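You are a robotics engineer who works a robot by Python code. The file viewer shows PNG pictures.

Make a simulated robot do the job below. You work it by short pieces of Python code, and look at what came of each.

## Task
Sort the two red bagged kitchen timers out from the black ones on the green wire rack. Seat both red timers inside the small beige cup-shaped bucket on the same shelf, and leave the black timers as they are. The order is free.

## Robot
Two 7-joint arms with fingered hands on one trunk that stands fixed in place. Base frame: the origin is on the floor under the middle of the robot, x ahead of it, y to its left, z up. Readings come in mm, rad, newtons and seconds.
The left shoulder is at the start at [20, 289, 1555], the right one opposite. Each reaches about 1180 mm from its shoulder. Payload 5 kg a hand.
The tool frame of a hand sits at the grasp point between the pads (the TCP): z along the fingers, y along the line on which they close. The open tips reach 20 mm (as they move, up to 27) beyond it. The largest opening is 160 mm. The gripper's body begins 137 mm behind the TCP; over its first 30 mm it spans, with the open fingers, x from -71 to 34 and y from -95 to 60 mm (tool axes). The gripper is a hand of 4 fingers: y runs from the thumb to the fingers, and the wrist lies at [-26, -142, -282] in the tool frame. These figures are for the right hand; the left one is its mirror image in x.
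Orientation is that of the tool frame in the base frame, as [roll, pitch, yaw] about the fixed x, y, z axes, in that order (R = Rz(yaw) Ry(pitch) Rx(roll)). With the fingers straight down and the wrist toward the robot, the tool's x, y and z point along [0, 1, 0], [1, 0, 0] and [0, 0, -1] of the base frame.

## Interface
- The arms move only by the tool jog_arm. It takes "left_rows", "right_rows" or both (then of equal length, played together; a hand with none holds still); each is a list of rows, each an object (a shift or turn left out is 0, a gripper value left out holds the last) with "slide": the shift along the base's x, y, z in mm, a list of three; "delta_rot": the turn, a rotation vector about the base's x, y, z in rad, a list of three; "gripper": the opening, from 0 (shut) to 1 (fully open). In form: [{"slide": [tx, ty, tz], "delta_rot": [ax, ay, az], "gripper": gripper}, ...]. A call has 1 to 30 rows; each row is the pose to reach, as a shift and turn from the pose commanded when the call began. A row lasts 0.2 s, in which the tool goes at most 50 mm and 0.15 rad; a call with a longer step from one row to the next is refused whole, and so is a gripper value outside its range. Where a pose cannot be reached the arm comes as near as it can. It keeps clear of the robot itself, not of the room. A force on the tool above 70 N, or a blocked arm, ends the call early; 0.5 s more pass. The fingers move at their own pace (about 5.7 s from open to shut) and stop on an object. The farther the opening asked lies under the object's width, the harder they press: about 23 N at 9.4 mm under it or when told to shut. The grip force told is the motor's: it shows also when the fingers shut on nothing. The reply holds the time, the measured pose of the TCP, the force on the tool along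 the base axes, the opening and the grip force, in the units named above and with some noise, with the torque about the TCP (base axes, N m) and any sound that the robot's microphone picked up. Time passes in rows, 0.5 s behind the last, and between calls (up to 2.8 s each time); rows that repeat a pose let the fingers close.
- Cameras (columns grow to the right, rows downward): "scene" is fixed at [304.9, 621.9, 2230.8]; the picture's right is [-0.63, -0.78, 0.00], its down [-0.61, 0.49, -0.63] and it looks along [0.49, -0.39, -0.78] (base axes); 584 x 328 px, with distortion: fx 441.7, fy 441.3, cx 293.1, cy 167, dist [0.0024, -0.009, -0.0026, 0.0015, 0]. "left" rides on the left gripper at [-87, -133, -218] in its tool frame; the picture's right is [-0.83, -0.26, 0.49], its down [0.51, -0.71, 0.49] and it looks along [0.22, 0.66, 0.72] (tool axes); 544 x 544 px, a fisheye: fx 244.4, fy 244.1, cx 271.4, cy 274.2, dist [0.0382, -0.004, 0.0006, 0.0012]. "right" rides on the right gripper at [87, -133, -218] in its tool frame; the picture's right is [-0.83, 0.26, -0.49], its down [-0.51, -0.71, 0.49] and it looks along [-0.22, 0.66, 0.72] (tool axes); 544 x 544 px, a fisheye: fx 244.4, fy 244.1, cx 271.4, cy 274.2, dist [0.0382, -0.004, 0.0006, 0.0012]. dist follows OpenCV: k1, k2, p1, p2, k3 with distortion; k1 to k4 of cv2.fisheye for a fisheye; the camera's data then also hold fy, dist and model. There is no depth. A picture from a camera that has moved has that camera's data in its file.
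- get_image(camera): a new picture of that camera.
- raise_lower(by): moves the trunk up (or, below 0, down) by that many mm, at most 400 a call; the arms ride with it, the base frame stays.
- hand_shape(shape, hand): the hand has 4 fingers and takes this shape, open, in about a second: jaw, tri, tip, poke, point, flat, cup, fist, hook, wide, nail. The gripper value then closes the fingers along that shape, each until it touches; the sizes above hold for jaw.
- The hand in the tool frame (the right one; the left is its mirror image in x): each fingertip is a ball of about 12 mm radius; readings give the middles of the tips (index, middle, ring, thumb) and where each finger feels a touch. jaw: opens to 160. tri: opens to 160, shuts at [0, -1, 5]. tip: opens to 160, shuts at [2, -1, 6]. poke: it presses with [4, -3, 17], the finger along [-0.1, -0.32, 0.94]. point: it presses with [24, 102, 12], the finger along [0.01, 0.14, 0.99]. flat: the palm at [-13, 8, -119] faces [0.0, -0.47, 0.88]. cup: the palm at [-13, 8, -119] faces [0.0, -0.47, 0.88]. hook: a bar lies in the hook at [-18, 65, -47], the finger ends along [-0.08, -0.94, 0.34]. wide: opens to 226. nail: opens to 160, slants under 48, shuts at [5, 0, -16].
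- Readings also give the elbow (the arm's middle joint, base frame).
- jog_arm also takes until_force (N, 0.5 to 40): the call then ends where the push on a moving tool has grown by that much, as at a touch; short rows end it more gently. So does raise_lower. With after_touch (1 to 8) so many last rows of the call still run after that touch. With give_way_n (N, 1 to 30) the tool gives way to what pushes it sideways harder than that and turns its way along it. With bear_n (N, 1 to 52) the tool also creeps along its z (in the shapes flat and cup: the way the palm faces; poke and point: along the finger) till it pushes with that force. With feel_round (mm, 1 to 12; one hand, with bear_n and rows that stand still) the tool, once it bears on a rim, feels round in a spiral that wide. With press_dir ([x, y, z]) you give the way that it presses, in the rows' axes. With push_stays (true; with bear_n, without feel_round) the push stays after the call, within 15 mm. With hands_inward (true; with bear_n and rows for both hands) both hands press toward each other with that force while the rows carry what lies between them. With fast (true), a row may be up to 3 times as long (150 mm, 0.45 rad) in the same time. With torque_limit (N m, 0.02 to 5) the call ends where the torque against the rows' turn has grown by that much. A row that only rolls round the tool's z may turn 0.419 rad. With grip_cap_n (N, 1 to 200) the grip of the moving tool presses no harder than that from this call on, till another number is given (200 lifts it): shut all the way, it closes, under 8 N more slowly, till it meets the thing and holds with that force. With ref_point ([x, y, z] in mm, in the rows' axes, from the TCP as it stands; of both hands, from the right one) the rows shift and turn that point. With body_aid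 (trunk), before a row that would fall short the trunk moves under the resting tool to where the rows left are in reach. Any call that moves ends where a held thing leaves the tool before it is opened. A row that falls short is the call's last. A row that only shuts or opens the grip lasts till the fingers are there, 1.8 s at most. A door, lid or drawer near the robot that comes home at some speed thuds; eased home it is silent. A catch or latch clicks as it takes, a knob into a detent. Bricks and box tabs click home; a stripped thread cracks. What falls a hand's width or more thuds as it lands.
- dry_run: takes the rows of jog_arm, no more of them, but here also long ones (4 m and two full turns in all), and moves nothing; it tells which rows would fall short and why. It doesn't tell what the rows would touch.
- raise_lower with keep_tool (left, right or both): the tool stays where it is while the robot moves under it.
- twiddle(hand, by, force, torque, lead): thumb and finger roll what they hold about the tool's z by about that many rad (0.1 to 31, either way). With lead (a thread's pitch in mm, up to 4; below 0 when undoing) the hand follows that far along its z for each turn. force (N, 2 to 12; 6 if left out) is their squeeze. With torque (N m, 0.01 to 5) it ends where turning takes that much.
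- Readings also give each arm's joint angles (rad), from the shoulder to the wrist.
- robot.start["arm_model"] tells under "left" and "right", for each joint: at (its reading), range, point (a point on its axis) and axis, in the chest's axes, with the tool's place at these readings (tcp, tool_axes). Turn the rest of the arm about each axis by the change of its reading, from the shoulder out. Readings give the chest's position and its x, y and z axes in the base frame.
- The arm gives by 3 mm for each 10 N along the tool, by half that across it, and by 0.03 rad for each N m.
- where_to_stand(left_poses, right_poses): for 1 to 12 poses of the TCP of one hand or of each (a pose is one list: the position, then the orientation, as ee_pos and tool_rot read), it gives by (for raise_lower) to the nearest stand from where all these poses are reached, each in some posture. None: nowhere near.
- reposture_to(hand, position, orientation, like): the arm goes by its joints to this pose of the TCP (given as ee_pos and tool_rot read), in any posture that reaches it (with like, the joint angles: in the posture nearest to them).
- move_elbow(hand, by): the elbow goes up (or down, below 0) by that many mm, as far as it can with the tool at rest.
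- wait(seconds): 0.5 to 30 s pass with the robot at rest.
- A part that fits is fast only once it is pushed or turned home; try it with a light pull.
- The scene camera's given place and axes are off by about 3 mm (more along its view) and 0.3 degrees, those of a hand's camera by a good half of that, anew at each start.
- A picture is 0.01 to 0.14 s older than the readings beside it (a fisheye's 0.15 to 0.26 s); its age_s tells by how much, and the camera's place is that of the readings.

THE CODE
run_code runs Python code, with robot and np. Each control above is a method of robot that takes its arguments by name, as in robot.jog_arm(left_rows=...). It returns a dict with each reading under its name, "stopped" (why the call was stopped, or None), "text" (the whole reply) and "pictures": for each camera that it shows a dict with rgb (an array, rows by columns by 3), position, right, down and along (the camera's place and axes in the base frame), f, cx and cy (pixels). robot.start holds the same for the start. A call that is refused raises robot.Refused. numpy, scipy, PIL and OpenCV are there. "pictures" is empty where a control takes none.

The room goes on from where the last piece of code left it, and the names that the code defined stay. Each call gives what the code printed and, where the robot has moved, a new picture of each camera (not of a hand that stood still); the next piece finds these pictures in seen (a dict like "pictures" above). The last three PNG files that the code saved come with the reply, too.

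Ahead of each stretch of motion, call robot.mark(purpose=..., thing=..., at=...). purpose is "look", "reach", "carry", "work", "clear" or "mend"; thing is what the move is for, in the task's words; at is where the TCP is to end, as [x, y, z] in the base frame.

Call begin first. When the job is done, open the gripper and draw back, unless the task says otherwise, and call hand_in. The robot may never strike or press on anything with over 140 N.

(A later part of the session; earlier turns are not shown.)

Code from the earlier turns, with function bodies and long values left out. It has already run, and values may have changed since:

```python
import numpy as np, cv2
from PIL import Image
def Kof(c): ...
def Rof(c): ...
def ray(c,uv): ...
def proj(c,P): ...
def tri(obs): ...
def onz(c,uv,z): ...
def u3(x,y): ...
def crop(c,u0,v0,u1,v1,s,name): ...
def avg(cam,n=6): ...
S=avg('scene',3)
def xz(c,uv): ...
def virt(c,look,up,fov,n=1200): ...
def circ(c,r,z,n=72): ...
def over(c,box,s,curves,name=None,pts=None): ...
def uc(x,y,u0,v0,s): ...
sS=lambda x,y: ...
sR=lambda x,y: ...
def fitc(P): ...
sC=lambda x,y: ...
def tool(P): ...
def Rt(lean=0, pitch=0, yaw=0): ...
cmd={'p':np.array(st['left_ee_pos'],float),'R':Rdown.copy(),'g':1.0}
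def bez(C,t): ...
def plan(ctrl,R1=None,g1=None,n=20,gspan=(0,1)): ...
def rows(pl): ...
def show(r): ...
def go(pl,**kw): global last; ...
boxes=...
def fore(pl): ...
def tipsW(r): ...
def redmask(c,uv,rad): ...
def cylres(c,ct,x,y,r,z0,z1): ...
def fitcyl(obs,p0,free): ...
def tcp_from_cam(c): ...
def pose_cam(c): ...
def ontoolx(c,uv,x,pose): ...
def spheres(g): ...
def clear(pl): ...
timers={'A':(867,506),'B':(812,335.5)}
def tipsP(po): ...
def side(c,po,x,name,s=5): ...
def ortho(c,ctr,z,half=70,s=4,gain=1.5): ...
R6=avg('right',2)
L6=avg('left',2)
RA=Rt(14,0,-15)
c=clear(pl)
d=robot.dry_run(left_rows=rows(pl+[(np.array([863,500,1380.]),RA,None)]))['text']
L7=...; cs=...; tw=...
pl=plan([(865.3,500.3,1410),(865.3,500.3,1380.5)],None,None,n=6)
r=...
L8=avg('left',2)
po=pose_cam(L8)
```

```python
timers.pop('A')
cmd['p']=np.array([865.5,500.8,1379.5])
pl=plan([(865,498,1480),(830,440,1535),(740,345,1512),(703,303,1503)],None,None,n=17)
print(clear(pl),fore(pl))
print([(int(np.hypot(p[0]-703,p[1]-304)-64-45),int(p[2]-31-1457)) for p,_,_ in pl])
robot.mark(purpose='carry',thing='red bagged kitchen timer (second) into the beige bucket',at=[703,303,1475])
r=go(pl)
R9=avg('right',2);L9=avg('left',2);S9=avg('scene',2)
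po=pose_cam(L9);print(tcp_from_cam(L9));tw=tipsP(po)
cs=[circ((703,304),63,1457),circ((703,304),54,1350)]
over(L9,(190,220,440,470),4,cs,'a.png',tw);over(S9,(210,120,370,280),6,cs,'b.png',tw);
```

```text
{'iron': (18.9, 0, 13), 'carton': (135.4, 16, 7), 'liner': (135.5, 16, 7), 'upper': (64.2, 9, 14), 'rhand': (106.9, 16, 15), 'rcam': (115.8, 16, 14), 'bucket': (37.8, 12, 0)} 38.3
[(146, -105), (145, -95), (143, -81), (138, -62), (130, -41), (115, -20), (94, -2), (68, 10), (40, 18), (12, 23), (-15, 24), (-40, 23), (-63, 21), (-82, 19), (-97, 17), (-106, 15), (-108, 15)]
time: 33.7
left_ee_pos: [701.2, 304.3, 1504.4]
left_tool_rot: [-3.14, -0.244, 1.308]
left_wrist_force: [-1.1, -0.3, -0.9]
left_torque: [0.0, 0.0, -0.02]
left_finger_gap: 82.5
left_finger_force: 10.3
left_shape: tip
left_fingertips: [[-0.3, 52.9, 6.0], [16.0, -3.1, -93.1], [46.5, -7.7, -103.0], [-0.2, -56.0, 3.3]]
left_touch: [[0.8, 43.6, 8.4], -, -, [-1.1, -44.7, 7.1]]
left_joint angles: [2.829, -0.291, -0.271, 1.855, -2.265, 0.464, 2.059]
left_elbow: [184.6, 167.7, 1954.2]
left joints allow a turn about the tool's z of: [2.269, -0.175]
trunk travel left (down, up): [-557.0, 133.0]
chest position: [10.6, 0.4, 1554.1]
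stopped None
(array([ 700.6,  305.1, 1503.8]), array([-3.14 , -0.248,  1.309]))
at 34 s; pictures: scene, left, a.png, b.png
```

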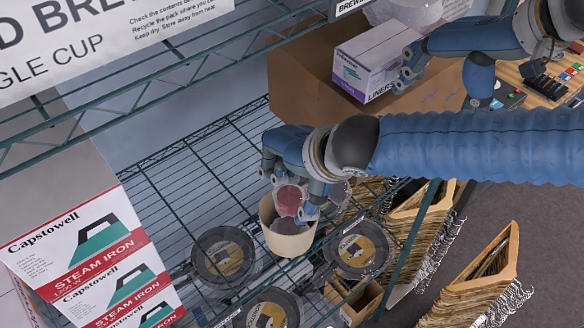

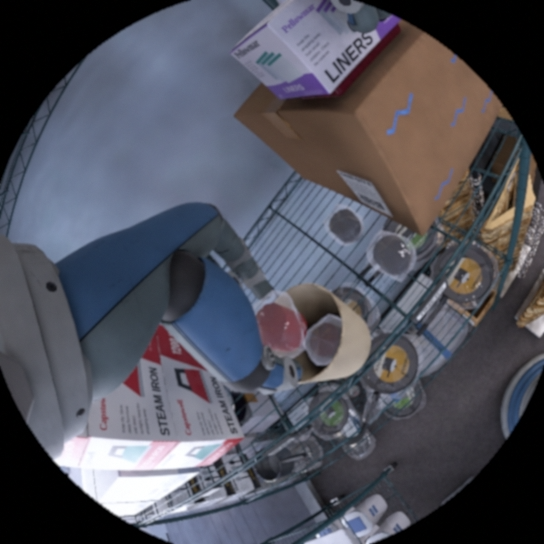

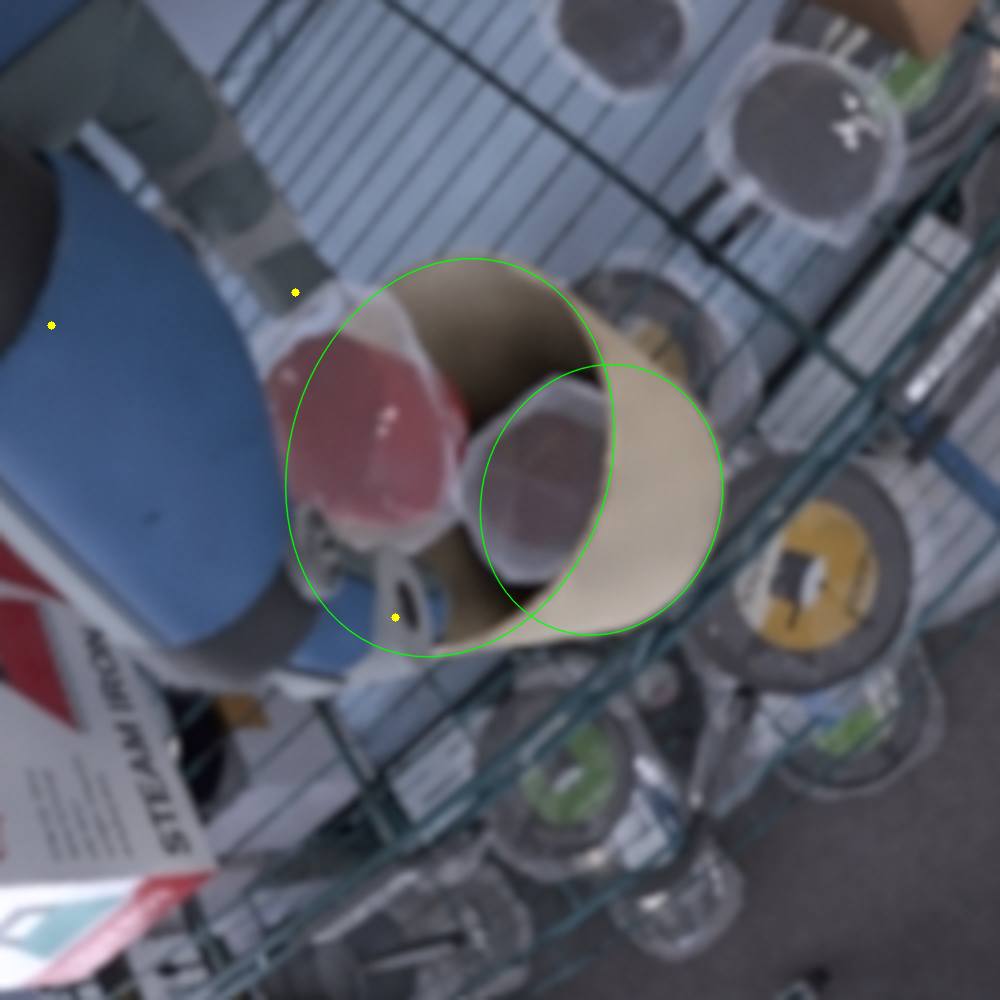

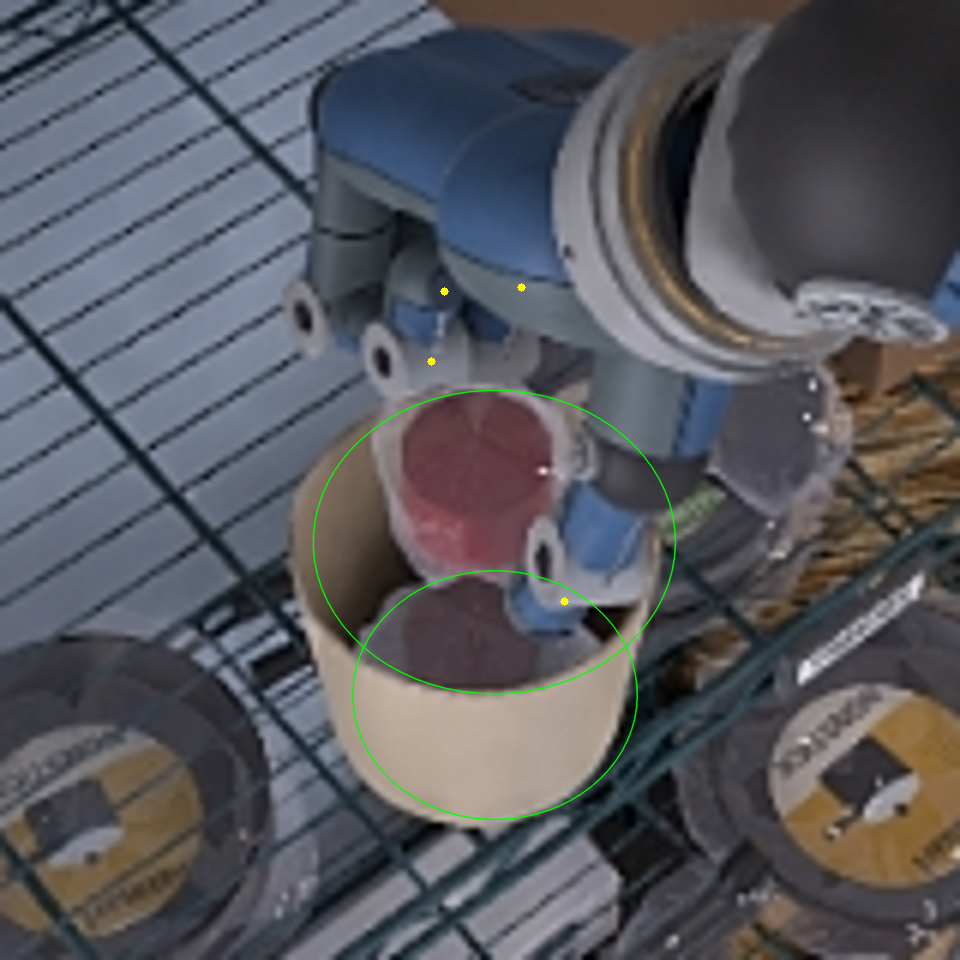

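```python
cmd['p']=np.array([701,304.7,1504.1])
pl=plan([(703.8,303,1495),(703.8,303,1475)],None,None,n=7)
r=go(pl,until_force=2.5)
if r['stopped'] is None:
    robot.mark(purpose='clear',thing='red bagged kitchen timer (second)',at=[704,303,1475])
    r=go([(cmd['p'],cmd['R'],0.62)])
L10=avg('left',2);S10=avg('scene',2)
over(L10,(190,220,440,470),4,cs[:1],'a.png');over(S10,(210,120,370,280),6,[],'b.png');
```

```text
time: 35.5
left_ee_pos: [705.2, 300.9, 1474.3]
left_tool_rot: [-3.14, -0.244, 1.308]
left_wrist_force: [0.4, -0.3, 0.3]
left_torque: [-0.02, 0.02, -0.01]
left_finger_gap: 82.5
left_finger_force: 10.0
left_shape: tip
left_fingertips: [[-0.3, 52.9, 6.0], [16.0, -3.1, -93.1], [46.5, -7.7, -103.0], [-0.2, -56.0, 3.3]]
left_touch: [[0.4, 44.4, 7.8], -, -, [-2.2, -46.5, 8.3]]
left_joint angles: [2.8, -0.271, -0.241, 1.88, -2.225, 0.396, 2.014]
left_elbow: [195.4, 176.2, 1947.8]
left joints allow a turn about the tool's z of: [2.443, -0.175]
trunk travel left (down, up): [-557.0, 133.0]
chest position: [10.9, 0.4, 1554.1]
stopped None
time: 37.1
left_ee_pos: [704.8, 300.8, 1476.3]
left_tool_rot: [-3.14, -0.244, 1.308]
left_wrist_force: [0.0, 0.7, -0.7]
left_mean force: [0.79, -0.1, 0.18]
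left_torque: [0.0, 0.02, 0.03]
left_finger_gap: 100.0
left_finger_force: 0.1
left_shape: tip
left_fingertips: [[-0.3, 61.9, 6.2], [16.3, -5.8, -74.0], [44.9, -10.9, -87.0], [-1.0, -64.8, 4.5]]
left_joint angles: [2.801, -0.272, -0.241, 1.88, -2.225, 0.398, 2.014]
left_elbow: [195.4, 176.2, 1947.8]
left joints allow a turn about the tool's z of: [2.443, -0.175]
trunk travel left (down, up): [-557.0, 133.0]
chest position: [10.4, 0.4, 1554.1]
stopped None
at 37 s; pictures: scene, left, a.png, b.png
```

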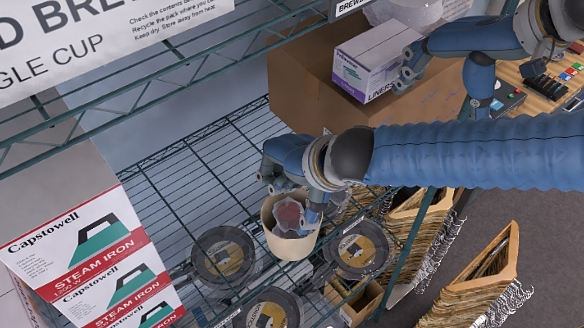

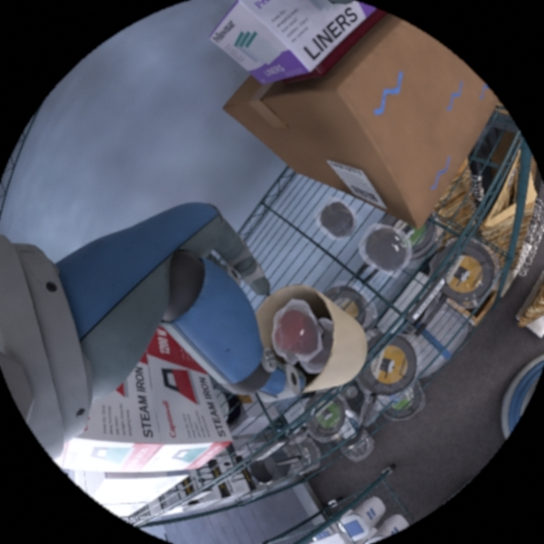

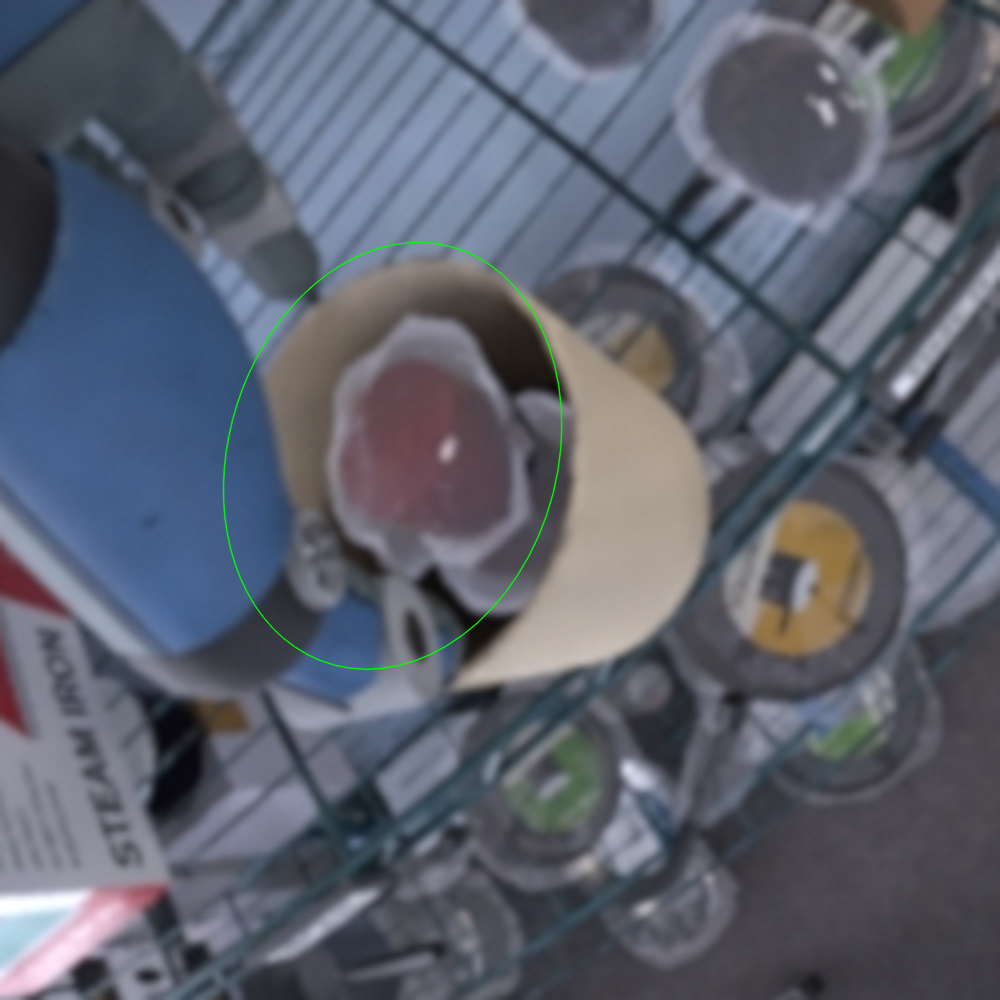

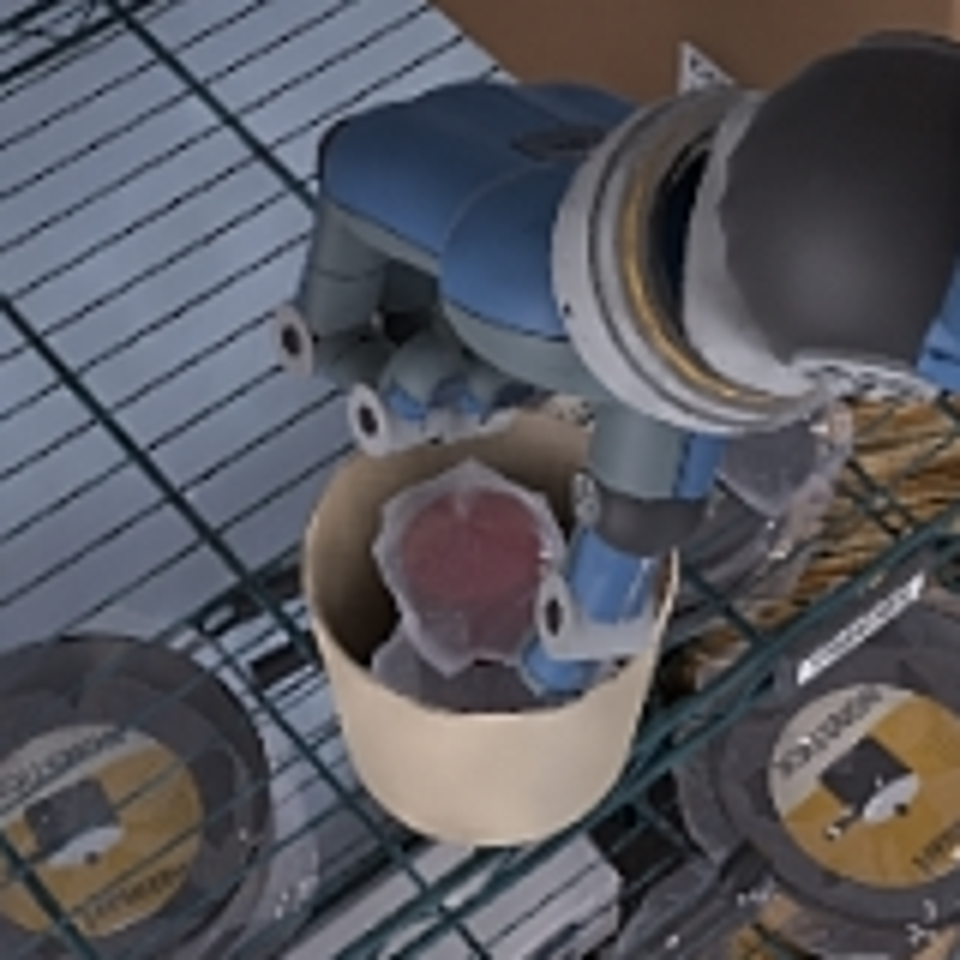

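```python
a=lambda x,y:uc(x,y,190,220,4); b=lambda x,y:uc(x+20,y,210,120,6)
print('held centre',tri([(L9,a(370,428)),(S9,b(478,480))]))
print('centre',tri([(L10,a(425,450)),(S10,b(472,568))]))
print('bag tip',tri([(L10,a(408,578)),(S10,b(447,675))]))
print('first',tri([(L7,np.array([523,280.])),(L6,uc(578,435,160,240,4)),(L9,a(555,485)),(S9,b(472,655))]))
rl=[(266,370),(310,305),(370,268),(440,255),(510,285),(560,355),(577,450),(565,540),(525,620),(460,683)]
rs=[(302,570),(315,505),(345,455),(325,640),(390,695),(480,716),(570,704),(640,655),(678,570)]
for z in(1454,1458,1462,1466):print(z,fitc([onz(L10,a(*p),z) for p in rl]),fitc([onz(S10,b(*p),z) for p in rs]))
print(tipsW(last).round(1))
```

```text
held centre (array([ 702.9,  302. , 1488.3]), [array([-0.3, -0.4]), array([0.1, 0.2])])
centre (array([ 706.9,  301.9, 1429.4]), [array([0.1, 0.1]), array([-0. , -0.1])])
bag tip (array([ 681.7,  334. , 1424. ]), [array([0.6, 0.7]), array([-0.3, -0.5])])
first (array([ 706.4,  304. , 1373.4]), [array([1.7, 2.7]), array([-1.2, -0. ]), array([ 1. , -0.6]), array([-0.6, -0.4])])
1454 (array([697.2, 307.3]), np.float64(65.4)) (array([695.6, 303. ]), np.float64(65.5))
1458 (array([694.2, 305.4]), np.float64(64.2)) (array([693.6, 304.6]), np.float64(65.2))
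1462 (array([691.3, 303.4]), np.float64(62.9)) (array([691.6, 306.3]), np.float64(64.9))
1466 (array([688.4, 301.4]), np.float64(61.7)) (array([689.6, 307.9]), np.float64(64.5))
[[ 764.9  285.9 1470.1]
 [ 698.8  300.3 1552.1]
 [ 700.3  325.4 1571.6]
 [ 642.2  317.7 1471.8]]
at 37 s; pictures: none, as the robot has not moved
```

```python
cmd['p']=np.array([705,301,1475.5])
pl=plan([(706,301,1545),(680,330,1550),(540,440,1550)],Rt(0,0,-15),1.0,n=16,gspan=(0.3,1))
c=clear(pl);print(c,fore(pl))
d=robot.dry_run(left_rows=rows(pl))['text'];print(d)
if d.startswith('every'):
    robot.mark(purpose='clear',thing='beige bucket with both red timers',at=[540,440,1550])
    r=go(pl)
    R11=avg('right',2);L11=avg('left',2);S11=avg('scene',2)
    V=virt(L11,np.array([697,305,1410])-L11['position'],[0,0,1],32,900);Image.fromarray(V['rgb']).save('a.png')
    over(R11,(60,160,230,320),6,[],'b.png');over(S11,(140,135,370,275),6,[],'c.png');
```

```text
{'iron': (105.9, 14, 6), 'carton': (132.8, 0, 7), 'liner': (133.8, 0, 7), 'upper': (84.6, 4, 14), 'rhand': (105.5, 0, 15), 'rcam': (107.4, 4, 15), 'bucket': (6.6, 0, 0)} 64.6
every row is in reach
left fingertips at the last pose, as now bent (base frame): [[601.0, 425.0, 1544.0], [539.0, 458.0, 1624.0], [542.0, 487.0, 1637.0], [477.0, 458.0, 1545.0]]
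time: 41.0
left_ee_pos: [539.4, 441.2, 1550.9]
left_tool_rot: [-3.141, 0.002, 1.308]
left_wrist_force: [-0.7, 0.0, 0.4]
left_torque: [0.01, 0.01, -0.01]
left_finger_gap: 152.4
left_finger_force: 0.1
left_shape: tip
left_fingertips: [[-0.3, 89.2, 4.9], [16.3, -5.8, -74.0], [44.9, -10.9, -87.0], [0.9, -93.6, 2.9]]
left_joint angles: [2.979, -0.168, -0.679, 2.018, -2.152, 0.895, 1.691]
left_elbow: [118.7, 234.9, 1992.8]
left joints allow a turn about the tool's z of: [3.142, -0.524]
trunk travel left (down, up): [-557.0, 133.0]
chest position: [9.7, 3.1, 1553.4]
stopped None
at 41 s; pictures: scene, left, a.png, b.png, c.png
```

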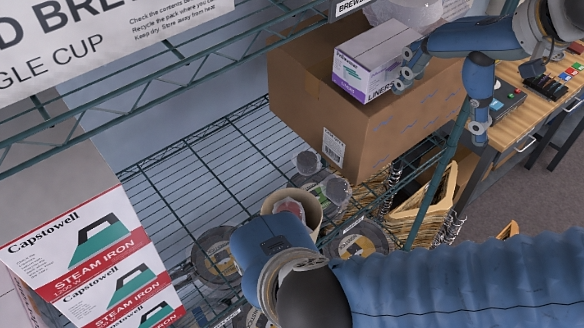

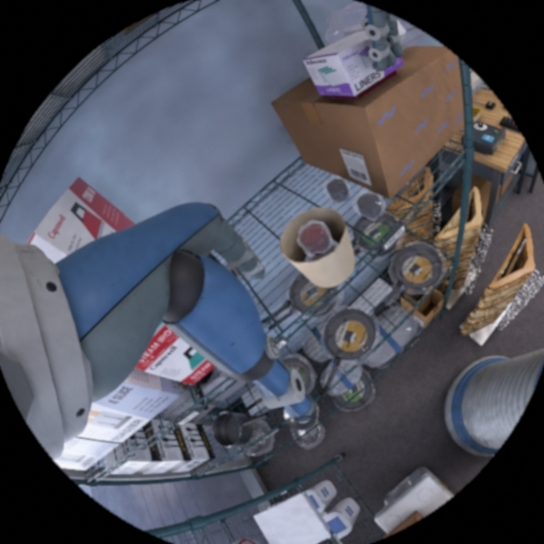

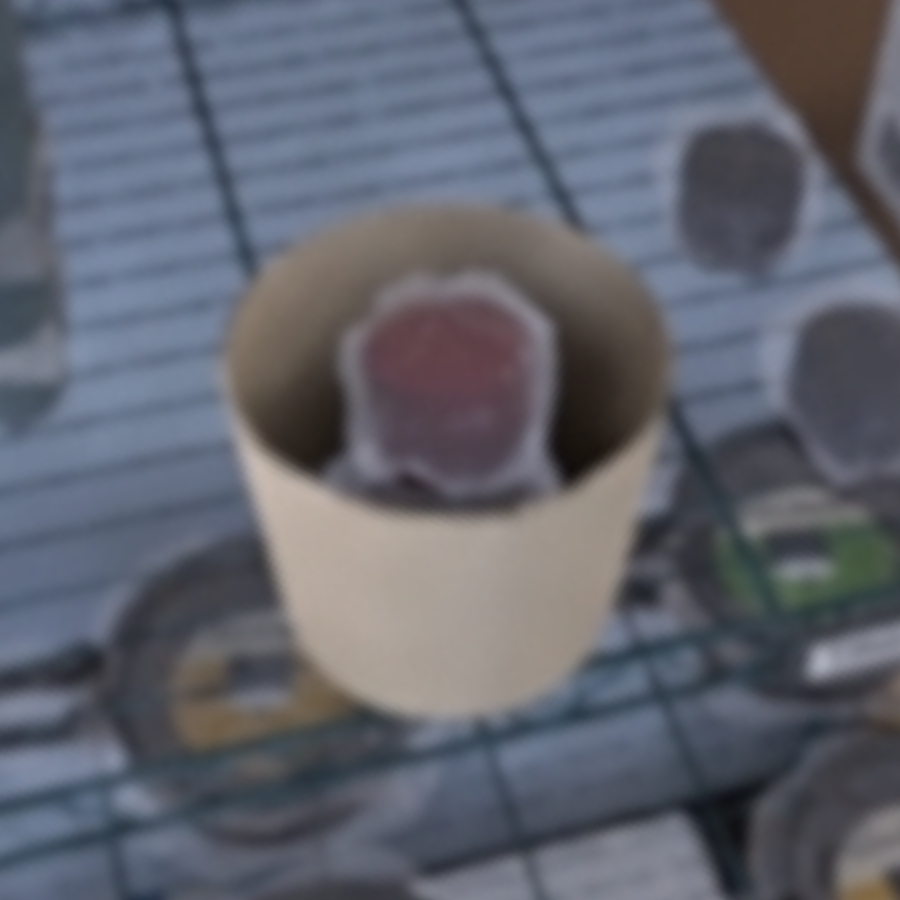

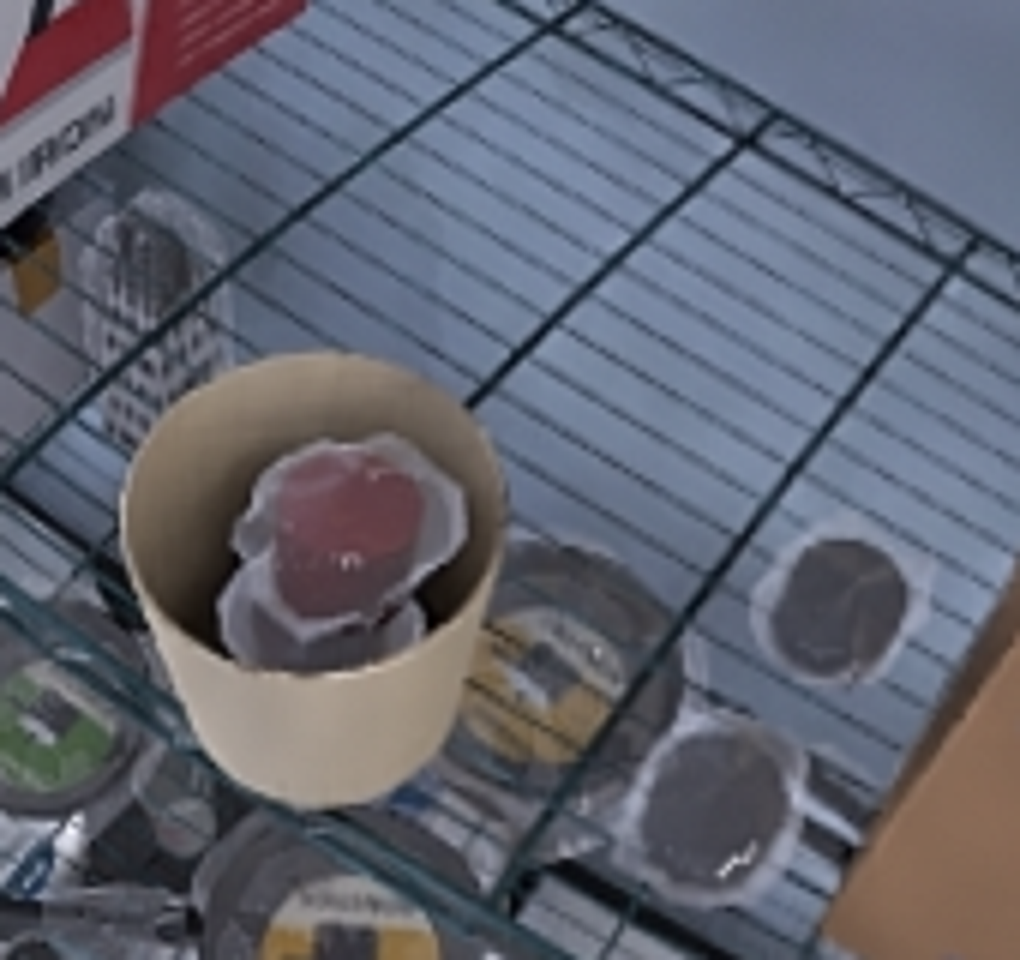

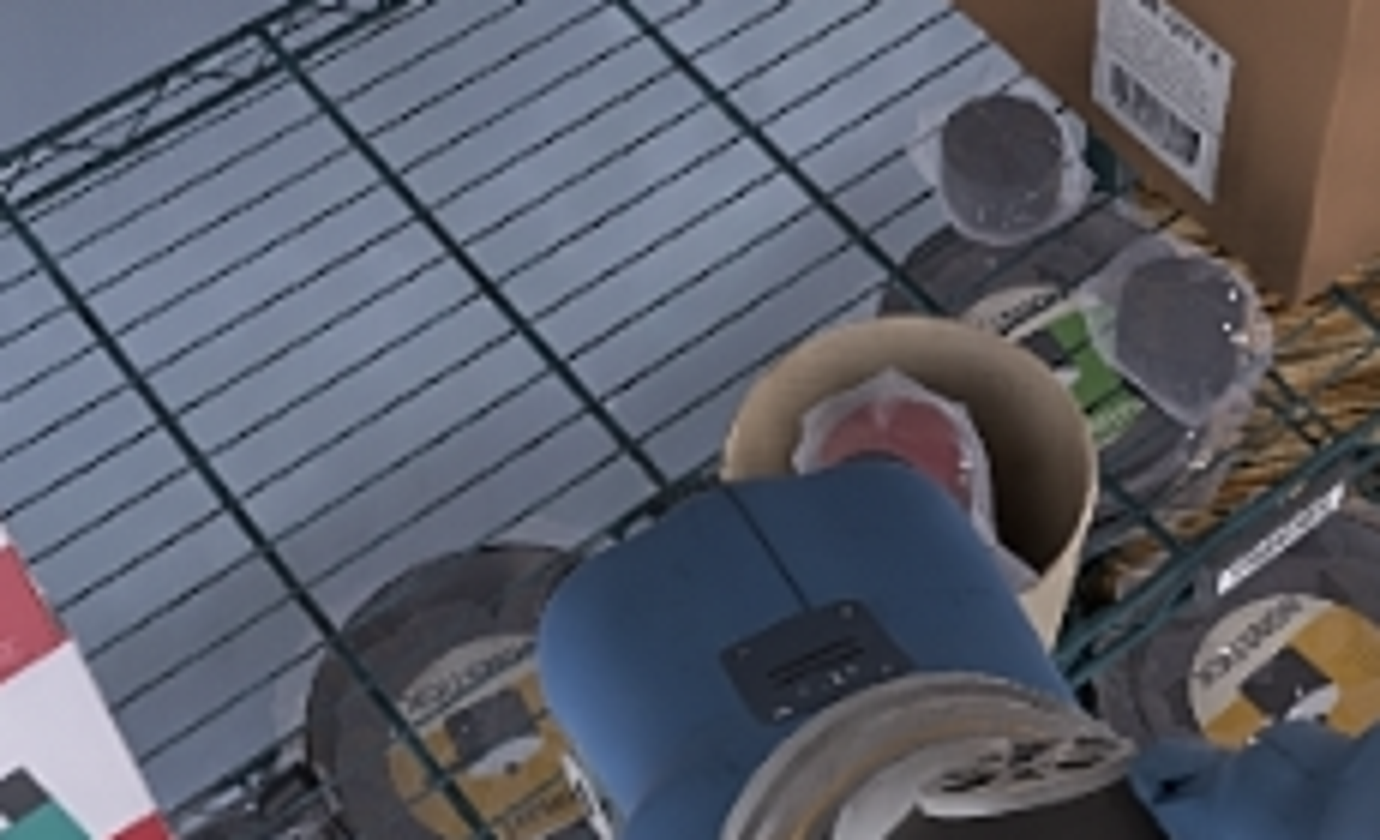

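```python
r=robot.wait(seconds=2);print(r['left_finger_gap'],[l for l in r['text'].split('\n') if 'sound' in l])
R12=avg('right',2);L12=avg('left',2);S12=avg('scene',2)
rb=lambda x,y:uc(x,y,60,160,6)
print('upper timer centre',tri([(V,np.array([447,390.])),(R11,rb(347,535)),(L10,a(425,450)),(S10,b(472,568))]))
print('upper timer top',tri([(V,np.array([447,352.])),(R11,rb(353,508)),(S10,b(472,543))]))
print('rim',fitc([onz(R11,rb(*p),1457) for p in[(121,520),(160,420),(240,365),(320,352),(420,375),(485,435),(508,510),(470,605),(390,665),(300,680),(210,655),(145,595)]]))
def shift(c1,c2,box):
    g=[cv2.cvtColor(c['rgb'],cv2.COLOR_RGB2GRAY)[box[1]:box[3],box[0]:box[2]].astype(np.float32) for c in(c1,c2)]
    return np.round(cv2.phaseCorrelate(g[0],g[1],cv2.createHanningWindow(g[0].shape[::-1],cv2.CV_32F))[0],2)
print('timer',shift(R11,R12,(98,230,138,270)),'black1',shift(S,S12,(290,146,322,178)),'black2',shift(S,S12,(322,174,354,206)),'irons',shift(S,S12,(70,180,134,244)),'carton',shift(S,S12,(310,40,390,168)))
over(R12,(60,160,230,320),5,[],'b.png');
```

```text
152.4 []
upper timer centre (array([ 707.7,  302.3, 1427.3]), [array([ 2., -5.]), array([-0.2,  0.2]), array([0.6, 0.2]), array([-0.4,  0.3])])
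upper timer top (array([ 709.4,  301.3, 1441. ]), [array([ 3.6, -3.6]), array([-0.3,  0.4]), array([-0.6,  0.2])])
rim (array([695.6, 305.4]), np.float64(64.2))
timer [-0.01  0.12] black1 [-0.02  0.07] black2 [-0.01  0.04] irons [0.03 0.01] carton [-0.  0.]
at 46 s; pictures: scene, b.png
```

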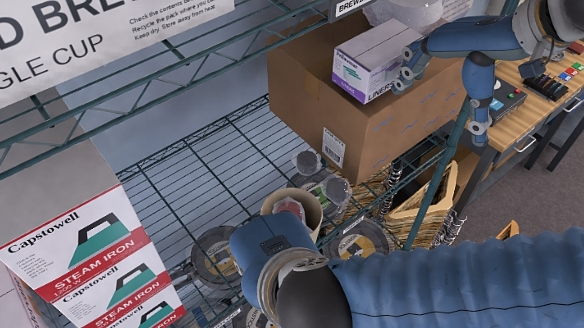

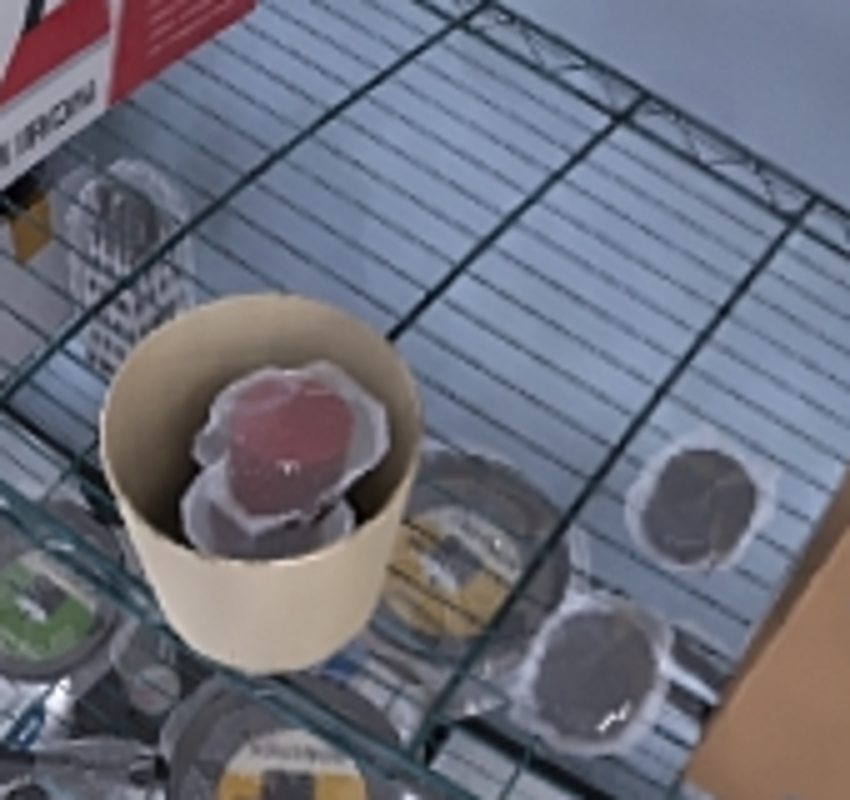

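Request:
hand_in()

```text
Handed in.
```

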